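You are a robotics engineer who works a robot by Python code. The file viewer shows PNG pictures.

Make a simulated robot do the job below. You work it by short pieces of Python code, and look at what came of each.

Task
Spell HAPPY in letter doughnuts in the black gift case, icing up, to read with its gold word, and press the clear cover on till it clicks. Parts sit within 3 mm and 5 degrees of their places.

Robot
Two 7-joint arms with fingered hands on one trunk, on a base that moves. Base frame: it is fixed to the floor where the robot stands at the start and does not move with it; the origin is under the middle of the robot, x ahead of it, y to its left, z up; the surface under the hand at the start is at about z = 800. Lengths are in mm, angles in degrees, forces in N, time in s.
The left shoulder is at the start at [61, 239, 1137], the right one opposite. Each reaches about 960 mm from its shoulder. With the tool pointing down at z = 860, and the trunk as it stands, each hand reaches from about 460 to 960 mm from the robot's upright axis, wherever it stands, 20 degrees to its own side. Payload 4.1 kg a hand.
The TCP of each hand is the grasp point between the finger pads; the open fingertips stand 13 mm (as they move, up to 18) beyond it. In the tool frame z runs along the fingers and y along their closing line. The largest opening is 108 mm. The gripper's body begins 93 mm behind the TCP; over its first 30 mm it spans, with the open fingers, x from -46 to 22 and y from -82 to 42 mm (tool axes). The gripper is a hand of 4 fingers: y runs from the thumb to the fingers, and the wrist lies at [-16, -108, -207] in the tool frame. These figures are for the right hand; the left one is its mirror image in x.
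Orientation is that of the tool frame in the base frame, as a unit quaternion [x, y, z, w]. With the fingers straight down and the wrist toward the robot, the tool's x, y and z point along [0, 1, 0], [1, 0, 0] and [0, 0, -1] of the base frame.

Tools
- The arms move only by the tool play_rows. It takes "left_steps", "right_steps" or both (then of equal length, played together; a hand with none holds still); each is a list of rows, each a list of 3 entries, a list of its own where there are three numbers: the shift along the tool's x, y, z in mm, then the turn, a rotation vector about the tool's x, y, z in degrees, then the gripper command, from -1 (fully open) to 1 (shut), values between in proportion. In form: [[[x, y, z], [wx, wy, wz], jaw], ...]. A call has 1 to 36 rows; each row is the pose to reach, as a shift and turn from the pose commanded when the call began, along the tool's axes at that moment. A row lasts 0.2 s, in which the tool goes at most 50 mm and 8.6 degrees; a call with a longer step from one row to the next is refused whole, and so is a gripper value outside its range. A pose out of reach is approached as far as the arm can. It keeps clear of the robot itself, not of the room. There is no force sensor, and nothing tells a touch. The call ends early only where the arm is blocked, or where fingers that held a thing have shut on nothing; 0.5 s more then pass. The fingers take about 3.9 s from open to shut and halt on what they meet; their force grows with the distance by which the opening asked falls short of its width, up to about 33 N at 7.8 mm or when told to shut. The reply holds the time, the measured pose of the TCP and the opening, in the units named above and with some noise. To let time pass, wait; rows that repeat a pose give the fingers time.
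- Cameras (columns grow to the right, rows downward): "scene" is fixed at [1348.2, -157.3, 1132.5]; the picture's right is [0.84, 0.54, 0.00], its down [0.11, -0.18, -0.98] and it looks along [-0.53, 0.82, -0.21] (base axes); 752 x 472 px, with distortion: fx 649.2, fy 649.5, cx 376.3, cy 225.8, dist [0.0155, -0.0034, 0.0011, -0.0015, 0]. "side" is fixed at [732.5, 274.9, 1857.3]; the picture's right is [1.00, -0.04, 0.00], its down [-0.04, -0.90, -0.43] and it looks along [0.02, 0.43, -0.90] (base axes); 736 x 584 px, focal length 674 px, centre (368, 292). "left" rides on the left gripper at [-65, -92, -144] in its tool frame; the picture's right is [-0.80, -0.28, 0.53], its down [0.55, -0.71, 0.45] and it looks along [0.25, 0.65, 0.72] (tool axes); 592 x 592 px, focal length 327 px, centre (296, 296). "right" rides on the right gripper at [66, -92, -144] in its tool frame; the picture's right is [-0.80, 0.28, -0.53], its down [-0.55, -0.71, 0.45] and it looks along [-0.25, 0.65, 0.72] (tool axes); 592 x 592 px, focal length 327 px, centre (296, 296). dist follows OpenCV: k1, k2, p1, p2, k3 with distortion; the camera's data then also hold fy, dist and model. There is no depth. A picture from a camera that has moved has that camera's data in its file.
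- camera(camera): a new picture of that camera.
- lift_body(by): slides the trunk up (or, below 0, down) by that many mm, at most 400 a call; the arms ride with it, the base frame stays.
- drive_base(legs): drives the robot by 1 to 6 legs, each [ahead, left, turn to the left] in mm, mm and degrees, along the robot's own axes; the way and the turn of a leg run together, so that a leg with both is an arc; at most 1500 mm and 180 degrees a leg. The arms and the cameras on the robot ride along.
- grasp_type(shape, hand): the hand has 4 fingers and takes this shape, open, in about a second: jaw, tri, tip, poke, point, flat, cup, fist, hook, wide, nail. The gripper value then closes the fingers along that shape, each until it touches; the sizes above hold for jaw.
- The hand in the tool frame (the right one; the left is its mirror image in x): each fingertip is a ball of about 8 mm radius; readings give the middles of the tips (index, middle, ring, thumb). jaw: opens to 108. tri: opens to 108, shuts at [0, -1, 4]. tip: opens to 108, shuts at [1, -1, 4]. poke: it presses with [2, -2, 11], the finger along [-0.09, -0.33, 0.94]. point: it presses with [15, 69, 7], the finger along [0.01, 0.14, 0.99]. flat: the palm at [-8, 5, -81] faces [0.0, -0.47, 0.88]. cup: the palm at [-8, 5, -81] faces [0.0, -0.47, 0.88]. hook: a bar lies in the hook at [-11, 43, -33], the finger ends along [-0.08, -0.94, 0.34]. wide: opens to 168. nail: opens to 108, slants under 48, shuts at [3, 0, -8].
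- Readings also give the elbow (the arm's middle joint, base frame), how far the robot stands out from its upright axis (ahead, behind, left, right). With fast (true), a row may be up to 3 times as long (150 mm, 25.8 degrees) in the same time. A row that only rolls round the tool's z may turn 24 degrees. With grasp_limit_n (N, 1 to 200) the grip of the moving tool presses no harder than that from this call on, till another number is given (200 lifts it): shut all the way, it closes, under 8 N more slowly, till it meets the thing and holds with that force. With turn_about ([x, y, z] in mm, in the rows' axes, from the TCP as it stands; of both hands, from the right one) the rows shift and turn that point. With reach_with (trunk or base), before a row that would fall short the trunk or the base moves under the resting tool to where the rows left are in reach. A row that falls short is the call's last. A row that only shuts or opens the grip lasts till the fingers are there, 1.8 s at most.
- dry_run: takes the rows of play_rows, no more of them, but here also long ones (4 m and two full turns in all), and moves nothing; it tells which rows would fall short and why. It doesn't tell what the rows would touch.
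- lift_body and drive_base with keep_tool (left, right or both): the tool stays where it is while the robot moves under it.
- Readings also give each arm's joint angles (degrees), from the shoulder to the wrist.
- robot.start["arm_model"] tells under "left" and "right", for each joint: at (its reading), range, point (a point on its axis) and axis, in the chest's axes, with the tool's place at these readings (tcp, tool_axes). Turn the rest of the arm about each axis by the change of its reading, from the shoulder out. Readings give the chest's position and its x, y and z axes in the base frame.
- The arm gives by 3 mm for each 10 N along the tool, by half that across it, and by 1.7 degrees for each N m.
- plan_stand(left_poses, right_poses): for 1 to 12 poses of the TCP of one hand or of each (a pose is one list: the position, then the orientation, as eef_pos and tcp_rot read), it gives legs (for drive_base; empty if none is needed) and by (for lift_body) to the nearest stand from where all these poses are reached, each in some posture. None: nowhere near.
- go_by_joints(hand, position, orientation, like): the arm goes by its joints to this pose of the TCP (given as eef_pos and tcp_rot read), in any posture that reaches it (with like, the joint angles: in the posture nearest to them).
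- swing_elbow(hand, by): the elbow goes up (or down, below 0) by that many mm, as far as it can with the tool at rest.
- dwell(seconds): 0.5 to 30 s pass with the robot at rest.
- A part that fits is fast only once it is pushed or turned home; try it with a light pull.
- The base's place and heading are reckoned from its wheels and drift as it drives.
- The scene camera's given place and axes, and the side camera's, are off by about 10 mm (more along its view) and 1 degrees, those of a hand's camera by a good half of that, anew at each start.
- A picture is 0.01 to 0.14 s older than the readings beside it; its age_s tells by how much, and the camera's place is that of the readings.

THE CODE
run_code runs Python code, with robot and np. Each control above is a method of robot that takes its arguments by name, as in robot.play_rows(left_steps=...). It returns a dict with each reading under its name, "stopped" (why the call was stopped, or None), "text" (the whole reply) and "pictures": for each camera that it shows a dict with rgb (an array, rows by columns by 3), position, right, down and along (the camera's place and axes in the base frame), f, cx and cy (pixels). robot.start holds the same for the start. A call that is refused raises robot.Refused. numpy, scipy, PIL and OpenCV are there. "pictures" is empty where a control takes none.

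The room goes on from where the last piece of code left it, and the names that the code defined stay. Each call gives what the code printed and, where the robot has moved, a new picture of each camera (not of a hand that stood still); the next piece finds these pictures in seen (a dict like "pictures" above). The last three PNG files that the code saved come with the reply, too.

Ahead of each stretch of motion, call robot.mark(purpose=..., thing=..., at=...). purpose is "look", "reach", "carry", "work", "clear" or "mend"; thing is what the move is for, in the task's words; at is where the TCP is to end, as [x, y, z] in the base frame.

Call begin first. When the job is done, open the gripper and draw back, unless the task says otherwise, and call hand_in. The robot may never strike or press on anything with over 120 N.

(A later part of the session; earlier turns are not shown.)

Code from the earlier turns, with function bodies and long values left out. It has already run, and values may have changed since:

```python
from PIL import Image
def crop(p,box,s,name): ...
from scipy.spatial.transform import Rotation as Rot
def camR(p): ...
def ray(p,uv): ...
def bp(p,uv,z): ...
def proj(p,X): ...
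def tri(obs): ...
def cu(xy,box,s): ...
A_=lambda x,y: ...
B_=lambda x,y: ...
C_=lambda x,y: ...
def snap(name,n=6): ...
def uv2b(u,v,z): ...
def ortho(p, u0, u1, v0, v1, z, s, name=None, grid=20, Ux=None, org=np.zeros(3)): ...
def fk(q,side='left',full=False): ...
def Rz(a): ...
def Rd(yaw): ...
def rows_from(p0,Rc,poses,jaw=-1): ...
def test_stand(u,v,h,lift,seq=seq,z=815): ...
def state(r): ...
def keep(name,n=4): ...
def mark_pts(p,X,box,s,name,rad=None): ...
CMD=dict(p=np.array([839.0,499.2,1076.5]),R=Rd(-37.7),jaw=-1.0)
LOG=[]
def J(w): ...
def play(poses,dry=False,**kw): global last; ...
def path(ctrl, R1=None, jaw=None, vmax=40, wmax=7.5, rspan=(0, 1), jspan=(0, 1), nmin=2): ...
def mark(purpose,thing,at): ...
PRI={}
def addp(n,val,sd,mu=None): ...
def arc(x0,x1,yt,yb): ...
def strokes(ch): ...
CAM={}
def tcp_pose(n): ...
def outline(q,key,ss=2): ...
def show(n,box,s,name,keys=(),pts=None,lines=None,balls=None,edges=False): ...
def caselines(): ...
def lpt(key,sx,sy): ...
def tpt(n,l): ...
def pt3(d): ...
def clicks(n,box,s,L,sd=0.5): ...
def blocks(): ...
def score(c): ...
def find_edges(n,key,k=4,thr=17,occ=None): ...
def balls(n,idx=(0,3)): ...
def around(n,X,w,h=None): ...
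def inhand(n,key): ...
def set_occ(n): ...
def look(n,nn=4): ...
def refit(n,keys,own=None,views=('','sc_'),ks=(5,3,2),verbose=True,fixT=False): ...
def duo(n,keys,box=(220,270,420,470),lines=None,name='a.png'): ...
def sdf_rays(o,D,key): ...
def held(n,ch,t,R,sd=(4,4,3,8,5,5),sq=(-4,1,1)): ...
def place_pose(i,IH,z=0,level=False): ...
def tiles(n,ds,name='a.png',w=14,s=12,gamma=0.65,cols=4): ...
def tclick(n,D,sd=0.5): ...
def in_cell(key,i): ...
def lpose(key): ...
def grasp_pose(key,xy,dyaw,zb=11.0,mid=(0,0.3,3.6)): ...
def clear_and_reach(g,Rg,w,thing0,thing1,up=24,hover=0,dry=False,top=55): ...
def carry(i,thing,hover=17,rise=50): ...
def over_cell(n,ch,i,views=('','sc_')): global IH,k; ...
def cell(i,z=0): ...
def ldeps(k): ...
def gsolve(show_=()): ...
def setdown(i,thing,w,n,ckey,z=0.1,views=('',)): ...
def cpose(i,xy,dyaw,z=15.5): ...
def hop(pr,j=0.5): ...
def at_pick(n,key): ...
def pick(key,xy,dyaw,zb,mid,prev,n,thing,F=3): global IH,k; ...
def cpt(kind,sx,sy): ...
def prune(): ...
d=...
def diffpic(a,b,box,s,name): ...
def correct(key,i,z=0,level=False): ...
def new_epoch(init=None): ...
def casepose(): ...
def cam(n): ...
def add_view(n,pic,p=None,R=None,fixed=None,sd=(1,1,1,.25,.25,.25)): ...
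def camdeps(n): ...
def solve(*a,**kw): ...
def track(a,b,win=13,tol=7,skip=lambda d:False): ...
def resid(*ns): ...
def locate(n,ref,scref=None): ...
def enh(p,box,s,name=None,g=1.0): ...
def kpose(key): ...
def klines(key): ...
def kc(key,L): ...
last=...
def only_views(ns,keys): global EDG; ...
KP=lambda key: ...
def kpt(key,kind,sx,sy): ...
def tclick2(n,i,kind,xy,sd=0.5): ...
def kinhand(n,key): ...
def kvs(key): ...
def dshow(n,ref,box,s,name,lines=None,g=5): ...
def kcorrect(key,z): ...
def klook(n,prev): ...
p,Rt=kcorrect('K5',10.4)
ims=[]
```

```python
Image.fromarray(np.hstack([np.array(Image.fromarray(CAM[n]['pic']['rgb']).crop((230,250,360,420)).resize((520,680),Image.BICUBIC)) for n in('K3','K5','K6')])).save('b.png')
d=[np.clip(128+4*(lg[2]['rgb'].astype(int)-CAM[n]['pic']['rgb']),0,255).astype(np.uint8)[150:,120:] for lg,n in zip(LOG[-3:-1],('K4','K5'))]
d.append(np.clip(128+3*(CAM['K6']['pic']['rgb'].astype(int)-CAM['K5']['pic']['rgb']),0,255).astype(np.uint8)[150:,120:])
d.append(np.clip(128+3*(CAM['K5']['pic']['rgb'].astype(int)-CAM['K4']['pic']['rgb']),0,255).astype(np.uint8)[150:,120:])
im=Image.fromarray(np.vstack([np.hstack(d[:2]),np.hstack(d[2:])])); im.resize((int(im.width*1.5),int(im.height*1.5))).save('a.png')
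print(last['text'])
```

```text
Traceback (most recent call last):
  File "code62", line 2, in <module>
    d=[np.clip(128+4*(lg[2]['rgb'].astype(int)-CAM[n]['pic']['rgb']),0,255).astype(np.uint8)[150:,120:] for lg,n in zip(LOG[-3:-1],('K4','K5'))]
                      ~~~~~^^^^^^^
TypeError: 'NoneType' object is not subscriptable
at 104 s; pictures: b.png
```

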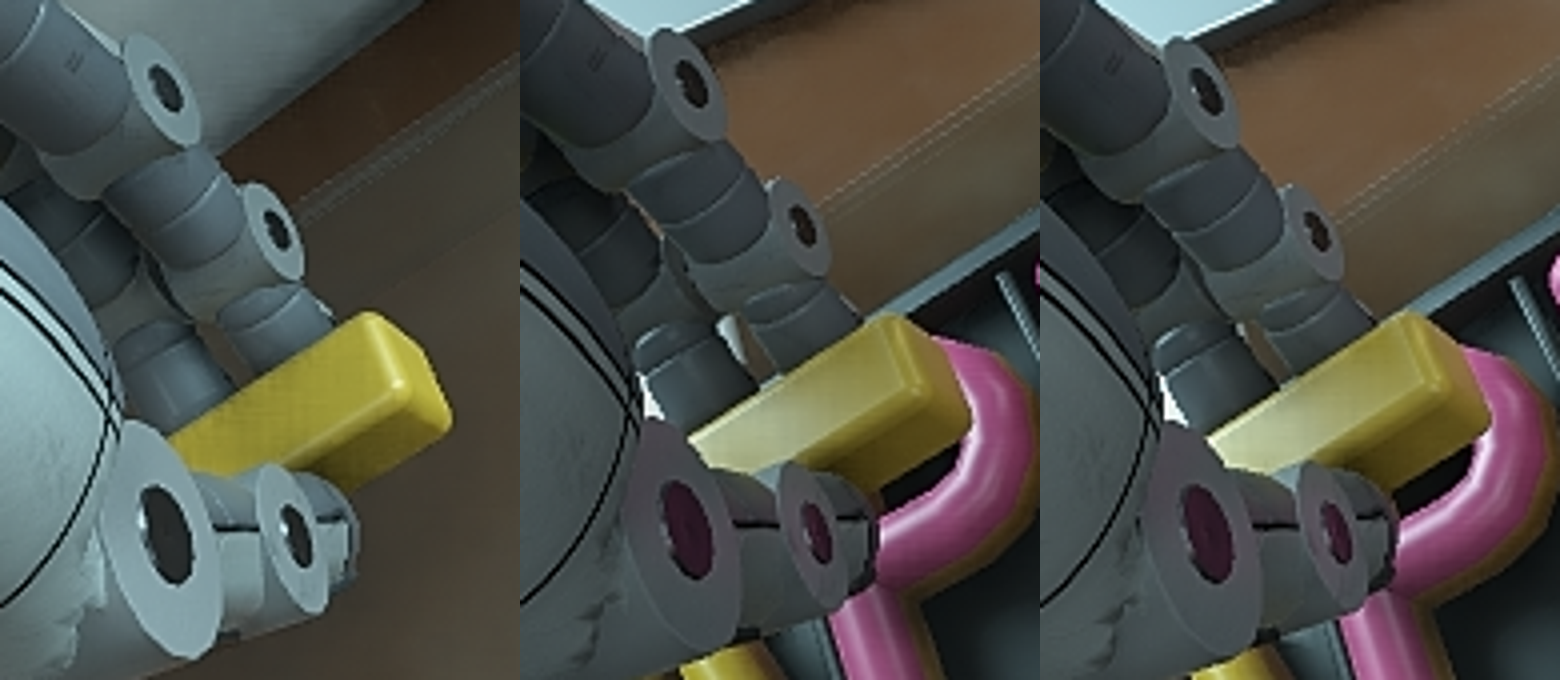

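```python
def kcorrect(key,z,pitch=0):
    t,R=kpose(key); c,Rc=casepose(); dR=Rc@Rot.from_euler('y',pitch,degrees=True).as_matrix()@R.T; return c+[0,0,z]+dR@(CMD['p']-t),dR@CMD['R']
p,Rt=kcorrect('K6',11.8,0.8)
play([(p,Rt,1.0),(p-[0,0,.5],Rt,1.0),(p-[0,0,1.7],Rt,1.0),(p-[0,0,3.2],Rt,1.0)]); klook('K7','K6')
```

```text
rows 4 stopped None t 105.6 pos [799.9 618.  858. ] err [-1.26  0.16  0.1 ] roterr [-0.   -0.05 -0.08] w 10.4 
 tips [[-9.1, 11.1, 4.9], [10.7, 11.4, 3.4], [27.0, -5.5, -71.2], [0.0, -15.5, 2.8]] 
 q [  59.9  124.2 -130.1  117.4  -45.5  -18.8  151.7] elbow [553.3, 759.9, 1351.7] chest [198.9, 299.8, 1204.0]
34 K7 cam in tool [ -67.64  -90.06 -144.16] [ -34.27  -48.14 -141.39]
  cam-derived tcp - cmd [-0.38 -1.91 -0.1 ] [-0.02 -0.03 -0.03]
tracked K7 6 of 6
TK7 [-0.43  0.09 -0.87 -0.02 -0.19  0.1 ] +- [0.08 0.08 0.1  0.06 0.05 0.03]
K7 [0.4, 0.1, 0.5, 0.5, 0.4, 0.7]
K7 vs case [-0.65  0.71  8.26] [0.47 0.88 0.15]
   end -1 [-0.63  0.32 10.5 ]
   end 1 [-0.67  1.09  6.01]
at 106 s; pictures: scene, side, a.png, b.png, c.png
```

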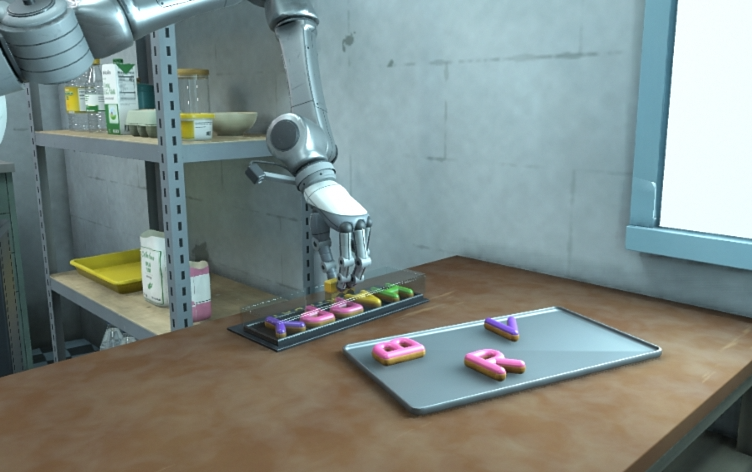

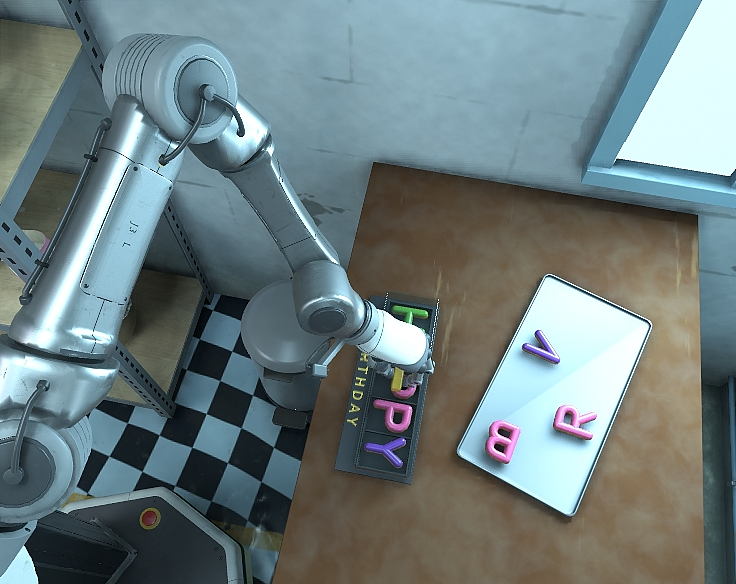

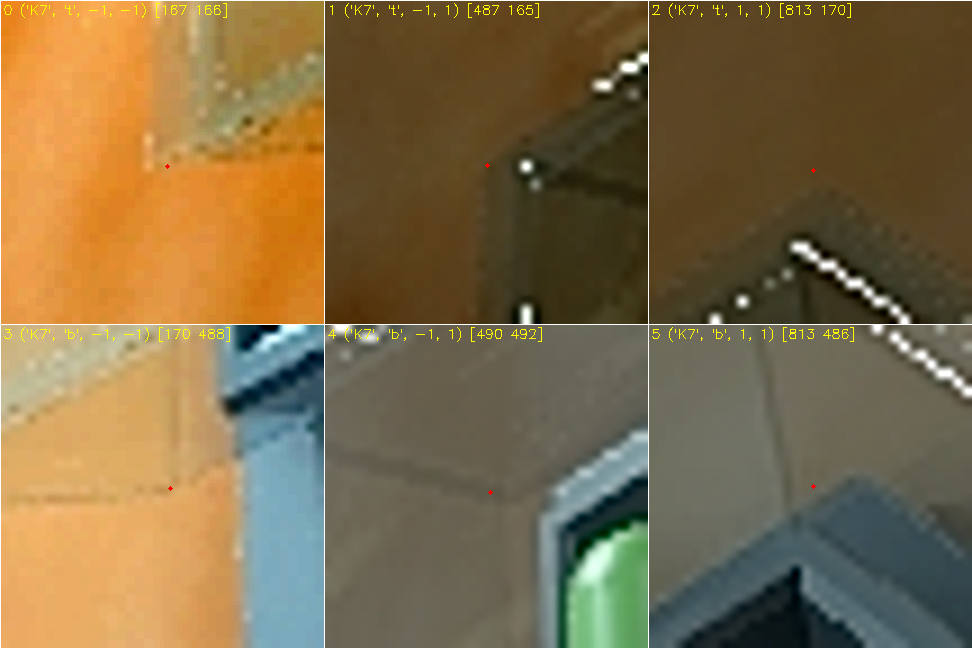

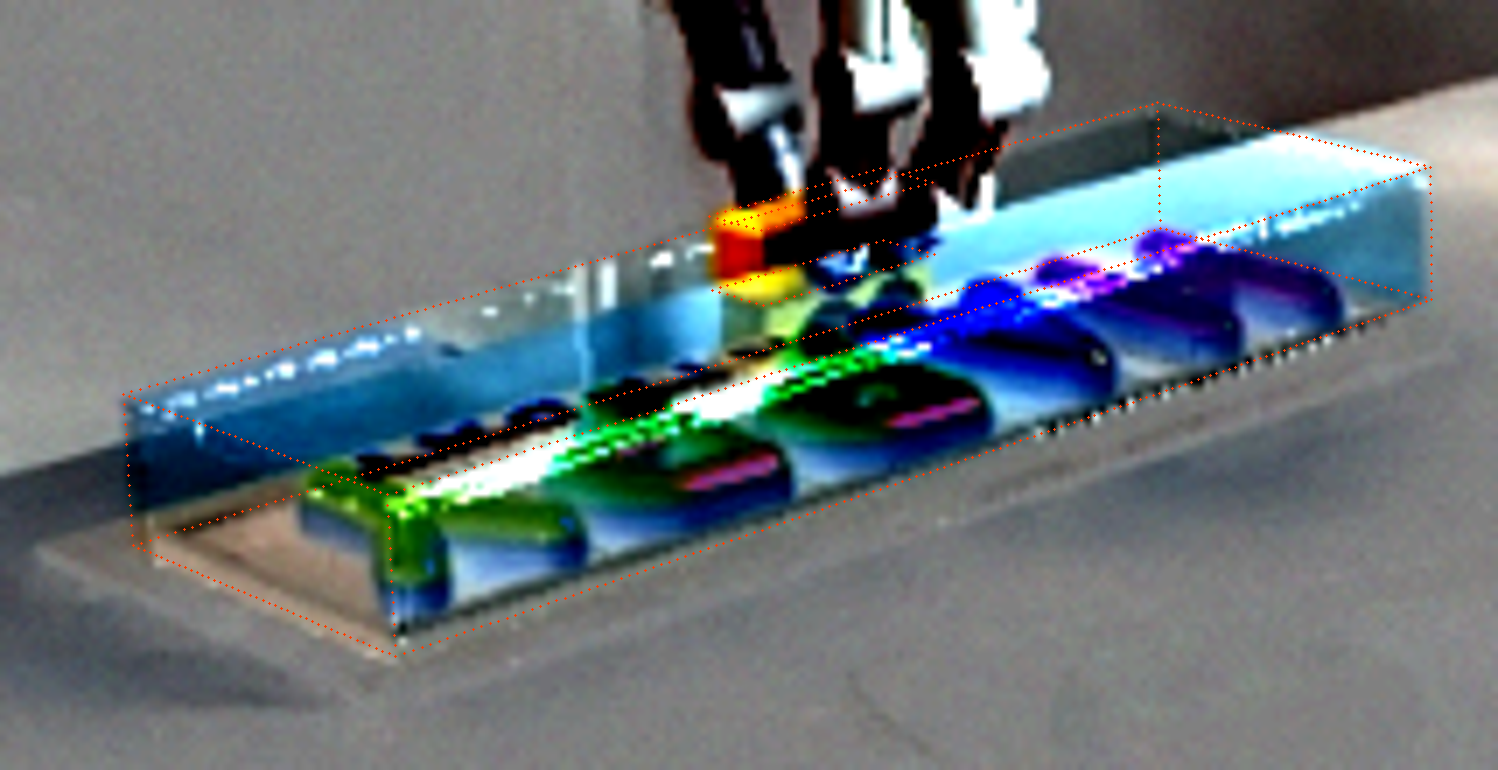

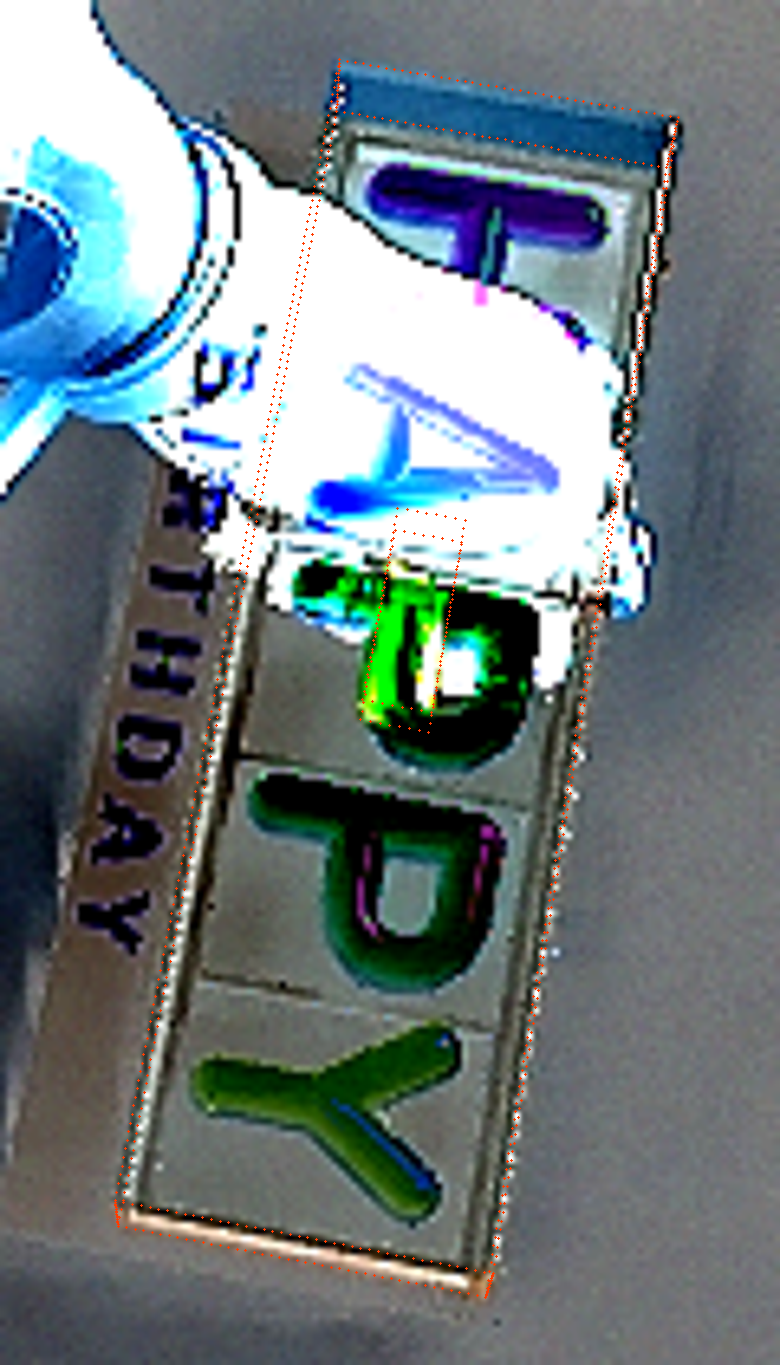

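```python
tclick('K7',{0:(152,172),1:(485,167),2:(814,180)},0.4); tclick2('K7',2,'ti',(800,255)); tclick2('K7',4,'bi',(503,498)); PRI['K7'][1][:]=[.5,.7,.4,.7,.5,.2]
solve(['K7']); kvs('K7'); KH=kinhand('K7','K7')
c,Rc=casepose(); t,R=kpose('K7'); dR=Rot.from_rotvec(-0.85*Rc[:,1],degrees=True); R1=dR.as_matrix()@CMD['R']; p1=t+dR.apply(CMD['p']-t); p0=CMD['p']; Rm=Rot.from_rotvec(-0.42*Rc[:,1],degrees=True).as_matrix()@CMD['R']
play([((p0+p1)/2-[0,0,1.5],Rm,1.),(p1-[0,0,3.5],R1,1.),(p1-[0,0,6],R1,1.),(p1-[0,0,8.5],R1,1.)]); klook('K8','K7')
```

```text
K7 vs case [-1.15  0.41  8.43] [0.23 0.99 0.09]
   end -1 [-1.12  0.18 10.97]
   end 1 [-1.17  0.64  5.9 ]
cover in hand [ 0.86 -3.44 45.95] [-1.38 -0.34 -0.1 ] [[10.2, 13.6, 41.3], [-9.6, 13.8, 43.0], [1.1, -13.1, 42.8]]
rows 4 stopped None t 106.9 pos [800.4 617.7 851.7] err [-0.92 -0.81  2.28] roterr [0.13 0.07 0.  ] w 10.8 
 tips [[-9.1, 11.1, 4.9], [9.7, 10.6, 4.2], [27.0, -5.5, -71.2], [0.2, -16.1, 2.8]] 
 q [  62.2  123.4 -132.6  115.8  -48.7  -18.3  155.3] elbow [558.1, 760.4, 1342.6] chest [197.7, 300.2, 1204.2]
35 K8 cam in tool [ -68.09  -93.4  -144.97] [ -34.23  -48.25 -141.29]
  cam-derived tcp - cmd [-3.17 -2.77  2.94] [ 0.09  0.03 -0.04]
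tracked K8 5 of 6
TK8 [-0.73 -0.56  1.24  0.11 -0.21  0.09] +- [0.07 0.08 0.09 0.05 0.05 0.03]
K8 [0.6, 0.3, 0.4, 0.4, 0.8]
K8 vs case [-0.56  0.25  2.05] [0.21 0.28 0.08]
   end -1 [-0.56  0.05  2.76]
   end 1 [-0.56  0.45  1.34]
at 107 s; pictures: scene, left, side, a.png, b.png, c.png
```

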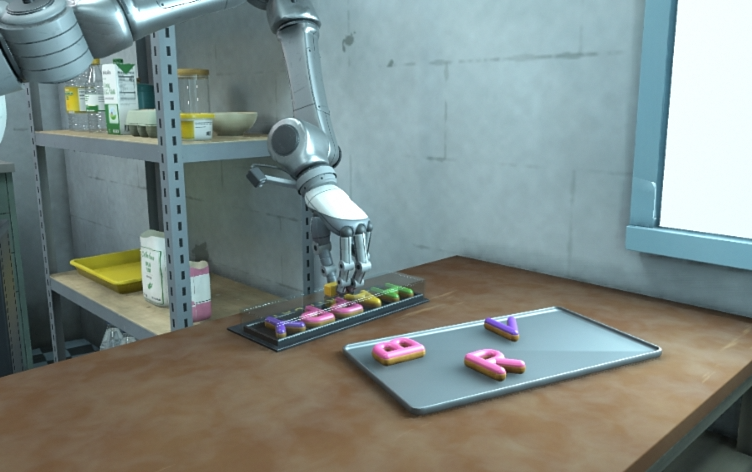

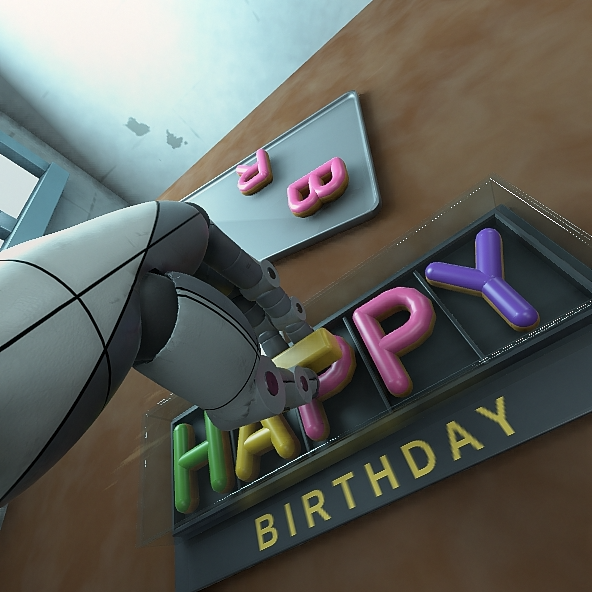

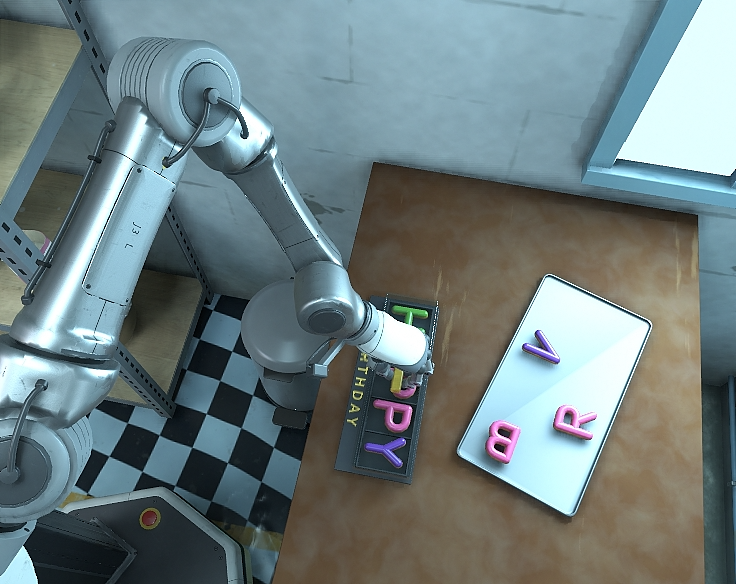

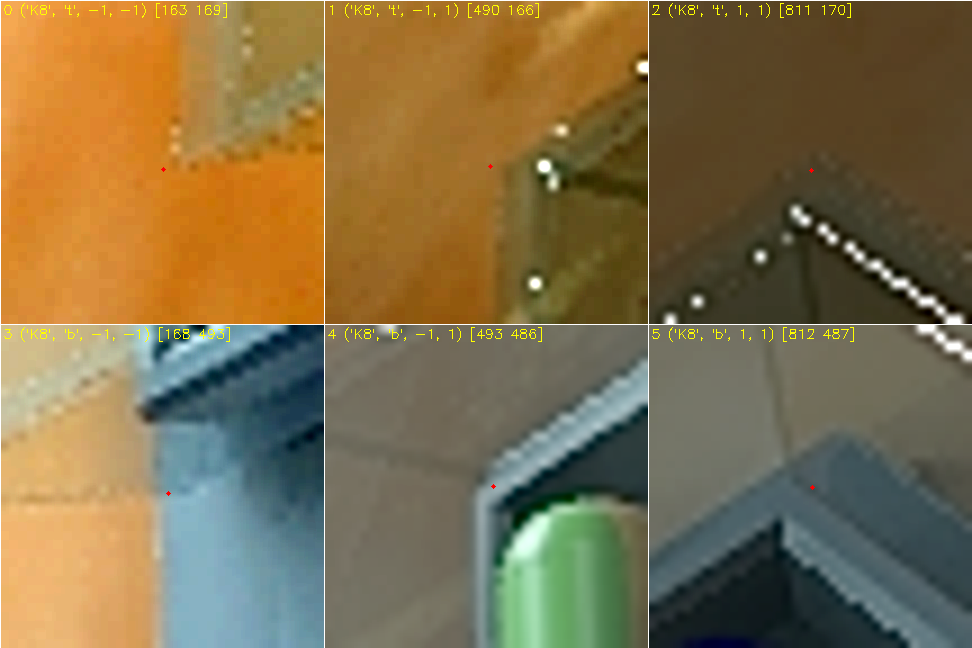

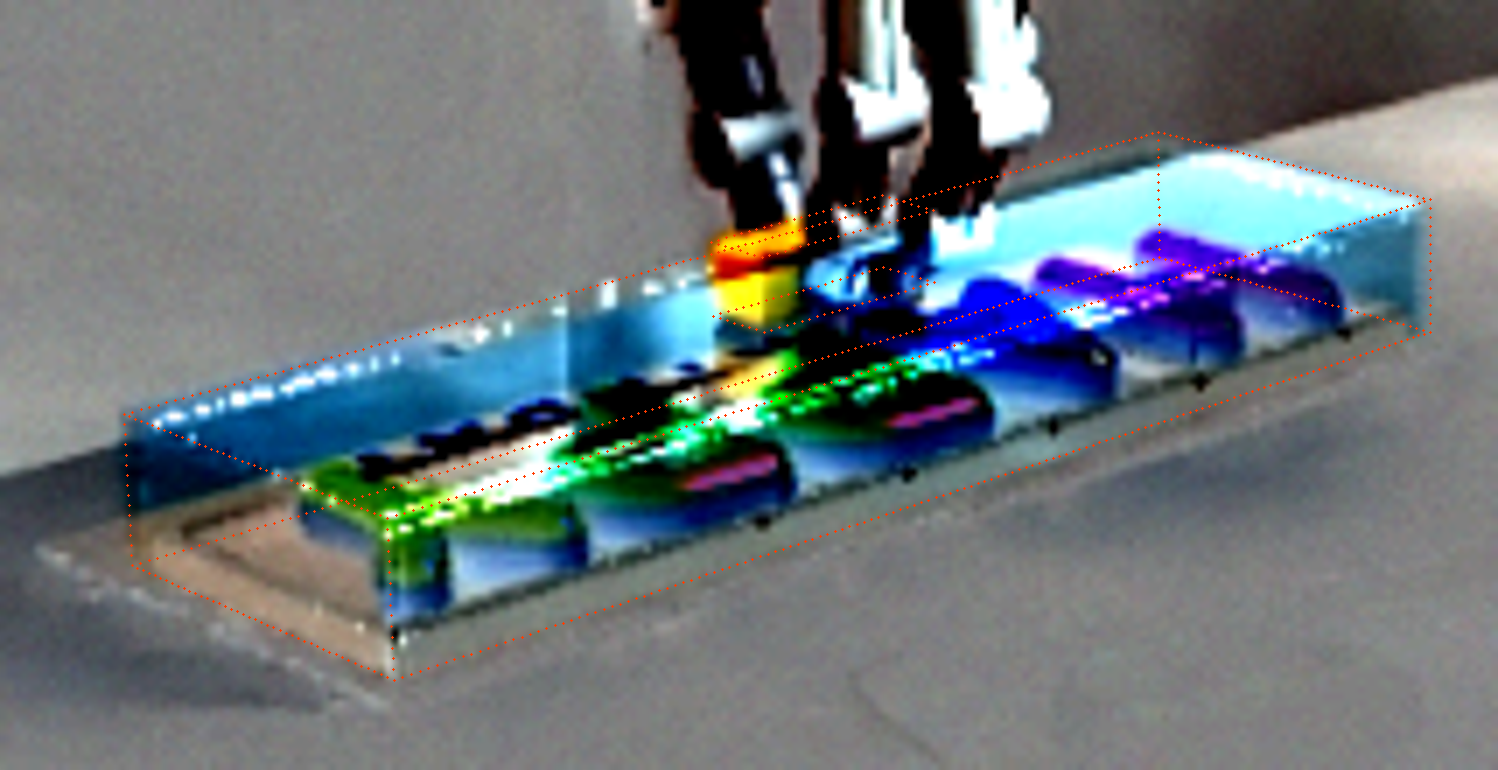

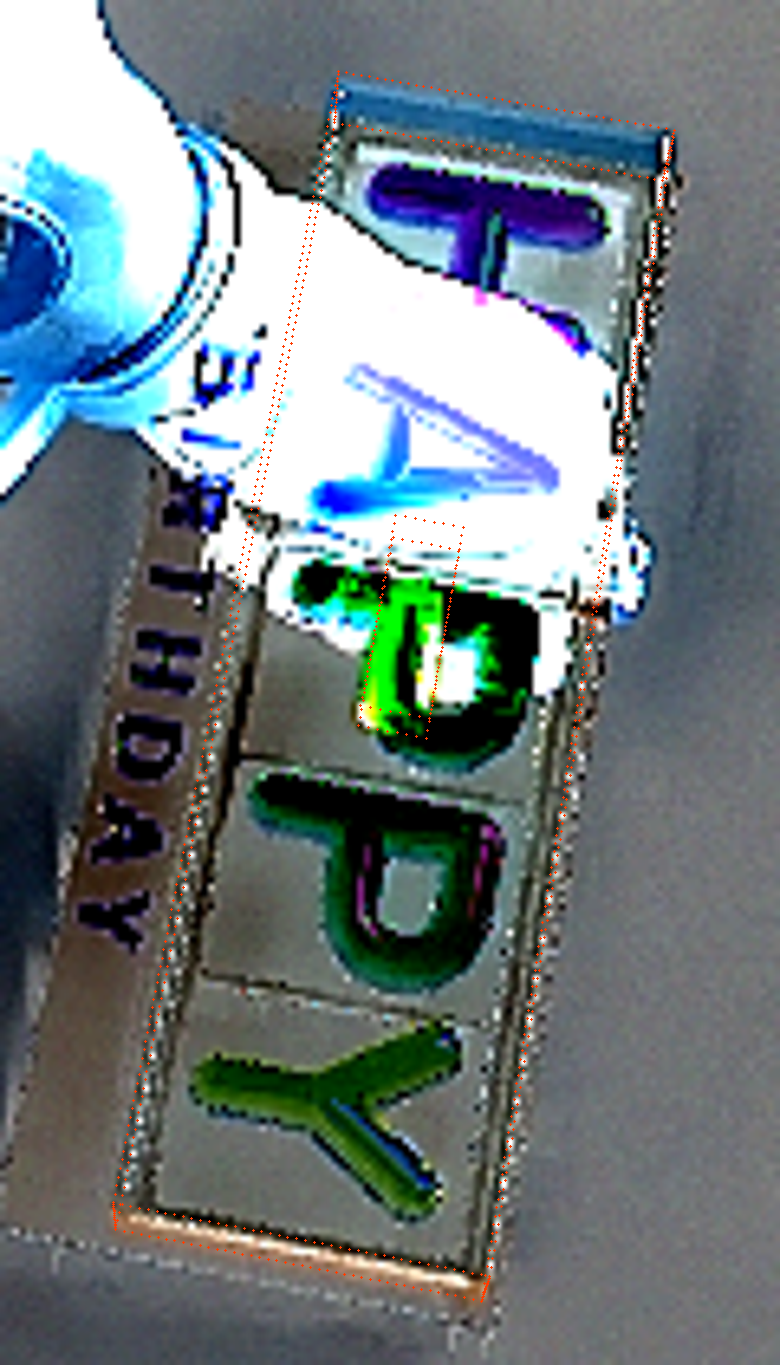

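```python
p0=CMD['p'].copy(); PSEAT=p0.copy()
mark('work','clear cover',p0-[0,0,8])
play([(p0-[0,0,z],CMD['R'],1.) for z in (2,4,6,8)],grasp_limit_n=22); klook('K9','K8')
dshow('sc_K9','sc_K8',(222,250,436,360),7,'c.png',g=5)
```

```text
rows 4 stopped None t 108.2 pos [799.5 617.2 850.3] err [-1.82 -1.31  8.88] roterr [0.22 0.14 0.  ] w 10.4 
 tips [[-9.4, 11.4, 3.5], [8.7, 11.4, 4.1], [27.0, -5.5, -71.2], [0.6, -14.6, 2.8]] 
 q [  62.8  122.8 -133.2  114.9  -49.5  -17.9  156.4] elbow [561.3, 759.1, 1346.4] chest [196.0, 298.9, 1203.5]
36 K9 cam in tool [ -66.29  -91.14 -144.63] [ -34.19  -48.2  -141.23]
  cam-derived tcp - cmd [-1.49 -2.13  9.21] [ 0.2   0.14 -0.11]
tracked K9 5 of 5
TK9 [-0.44 -0.09  7.45  0.12 -0.12  0.13] +- [0.07 0.07 0.09 0.05 0.04 0.03]
K9 [0.7, 0.5, 0.6, 0.4, 0.8]
K9 vs case [-1.07  0.35  0.26] [0.12 0.26 0.12]
   end -1 [-1.07  0.05  0.93]
   end 1 [-1.07  0.65 -0.41]
at 108 s; pictures: scene, side, a.png, b.png, c.png
```

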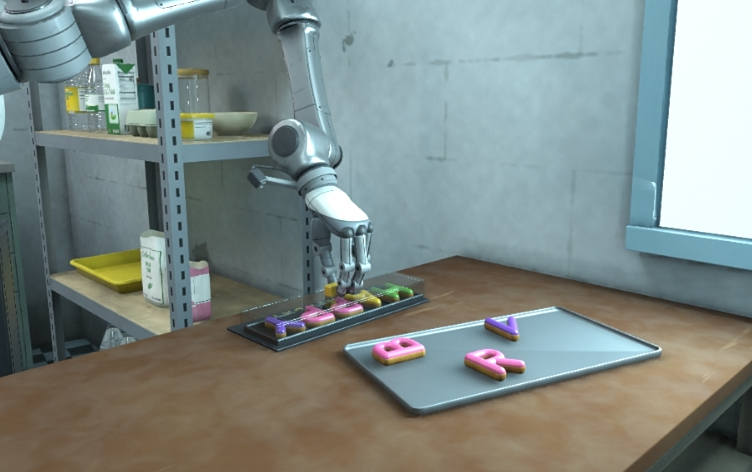

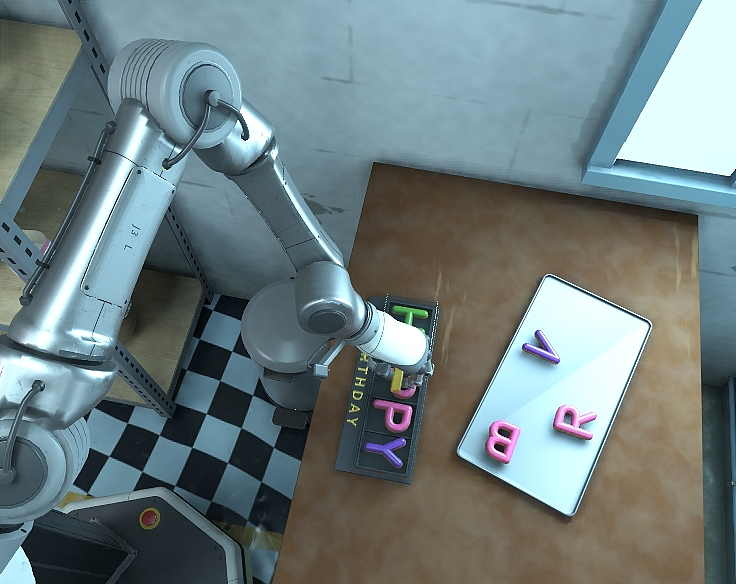

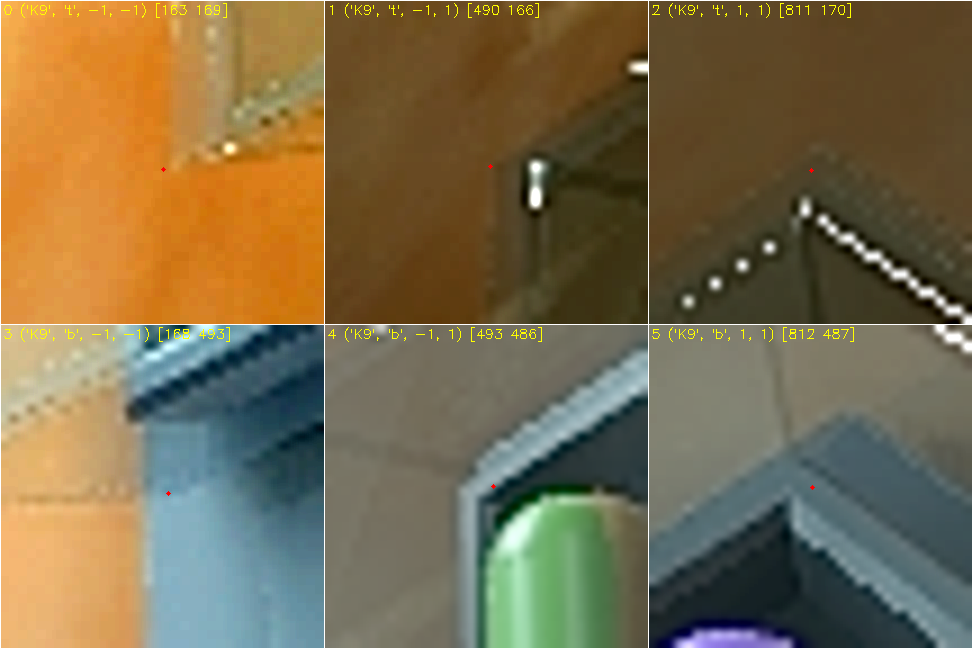

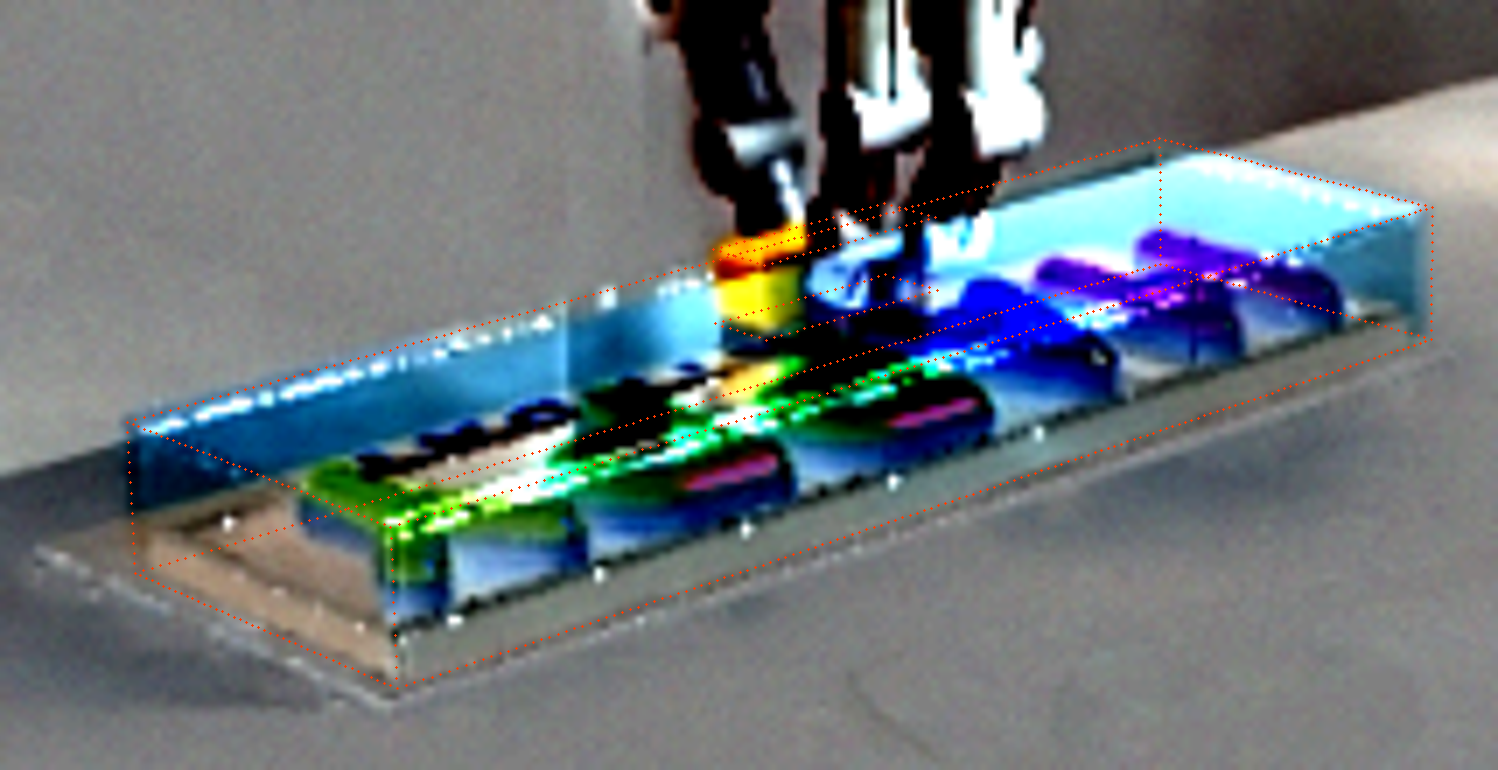

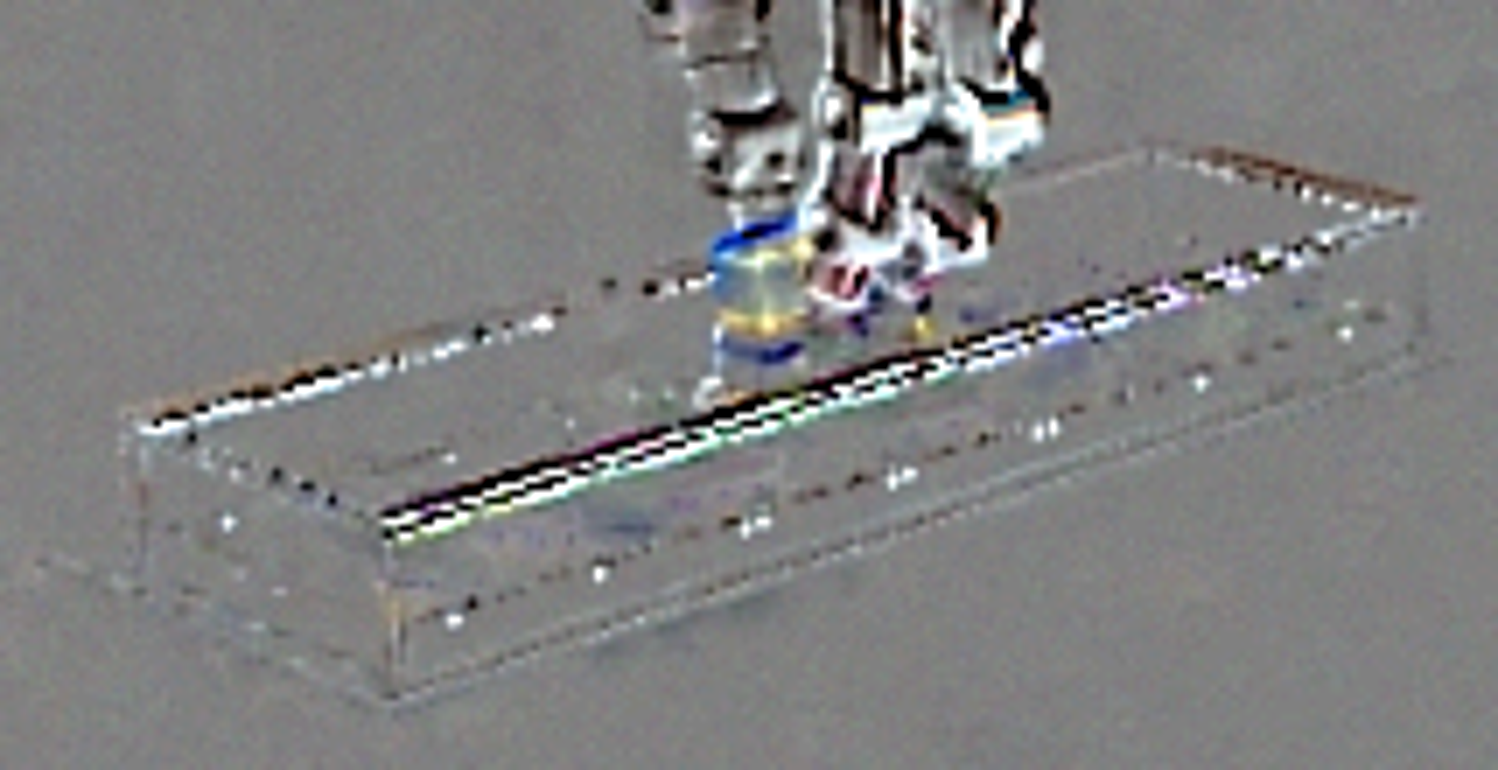

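```python
mark('work','clear cover',PSEAT+[0,0,6])
play([(PSEAT+[0,0,z],CMD['R'],1.) for z in (-4.5,-1,1.5,4,6)]); klook('K10','K9')
dshow('sc_K10','sc_K9',(222,250,436,360),7,'c.png',g=3)
Image.fromarray(np.vstack([enh(CAM[n]['pic'],(222,265,436,355),6.5) for n in('sc_K9','sc_K10')])).save('b.png')
```

```text
rows 5 stopped None t 109.7 pos [800.4 617.1 854.6] err [-0.92 -1.41 -0.82] roterr [0.06 0.16 0.  ] w 8.8 
 tips [[-8.7, 10.7, 5.5], [10.2, 10.6, 4.1], [27.0, -5.5, -71.2], [0.6, -14.6, 2.8]] 
 q [  61.6  123.9 -131.6  116.3  -47.7  -17.8  154.3] elbow [548.7, 759.0, 1348.0] chest [199.4, 300.4, 1203.8]
37 K10 cam in tool [ -68.03  -90.59 -144.59] [ -34.36  -48.24 -141.34]
  cam-derived tcp - cmd [-0.41 -3.67 -0.37] [0.07 0.09 0.05]
tracked K10 1 of 5
TK10 [-1.12 -0.1  -5.71 -0.44 -1.04 -0.14] +- [0.12 0.09 0.11 0.07 0.05 0.03]
K10 [2.6]
K10 vs case [-0.65  0.53  1.06] [ 1.15 -0.06 -0.14]
   end -1 [-0.65  0.9   0.9 ]
   end 1 [-0.65  0.16  1.22]
at 110 s; pictures: scene, left, side, a.png, c.png, b.png
```

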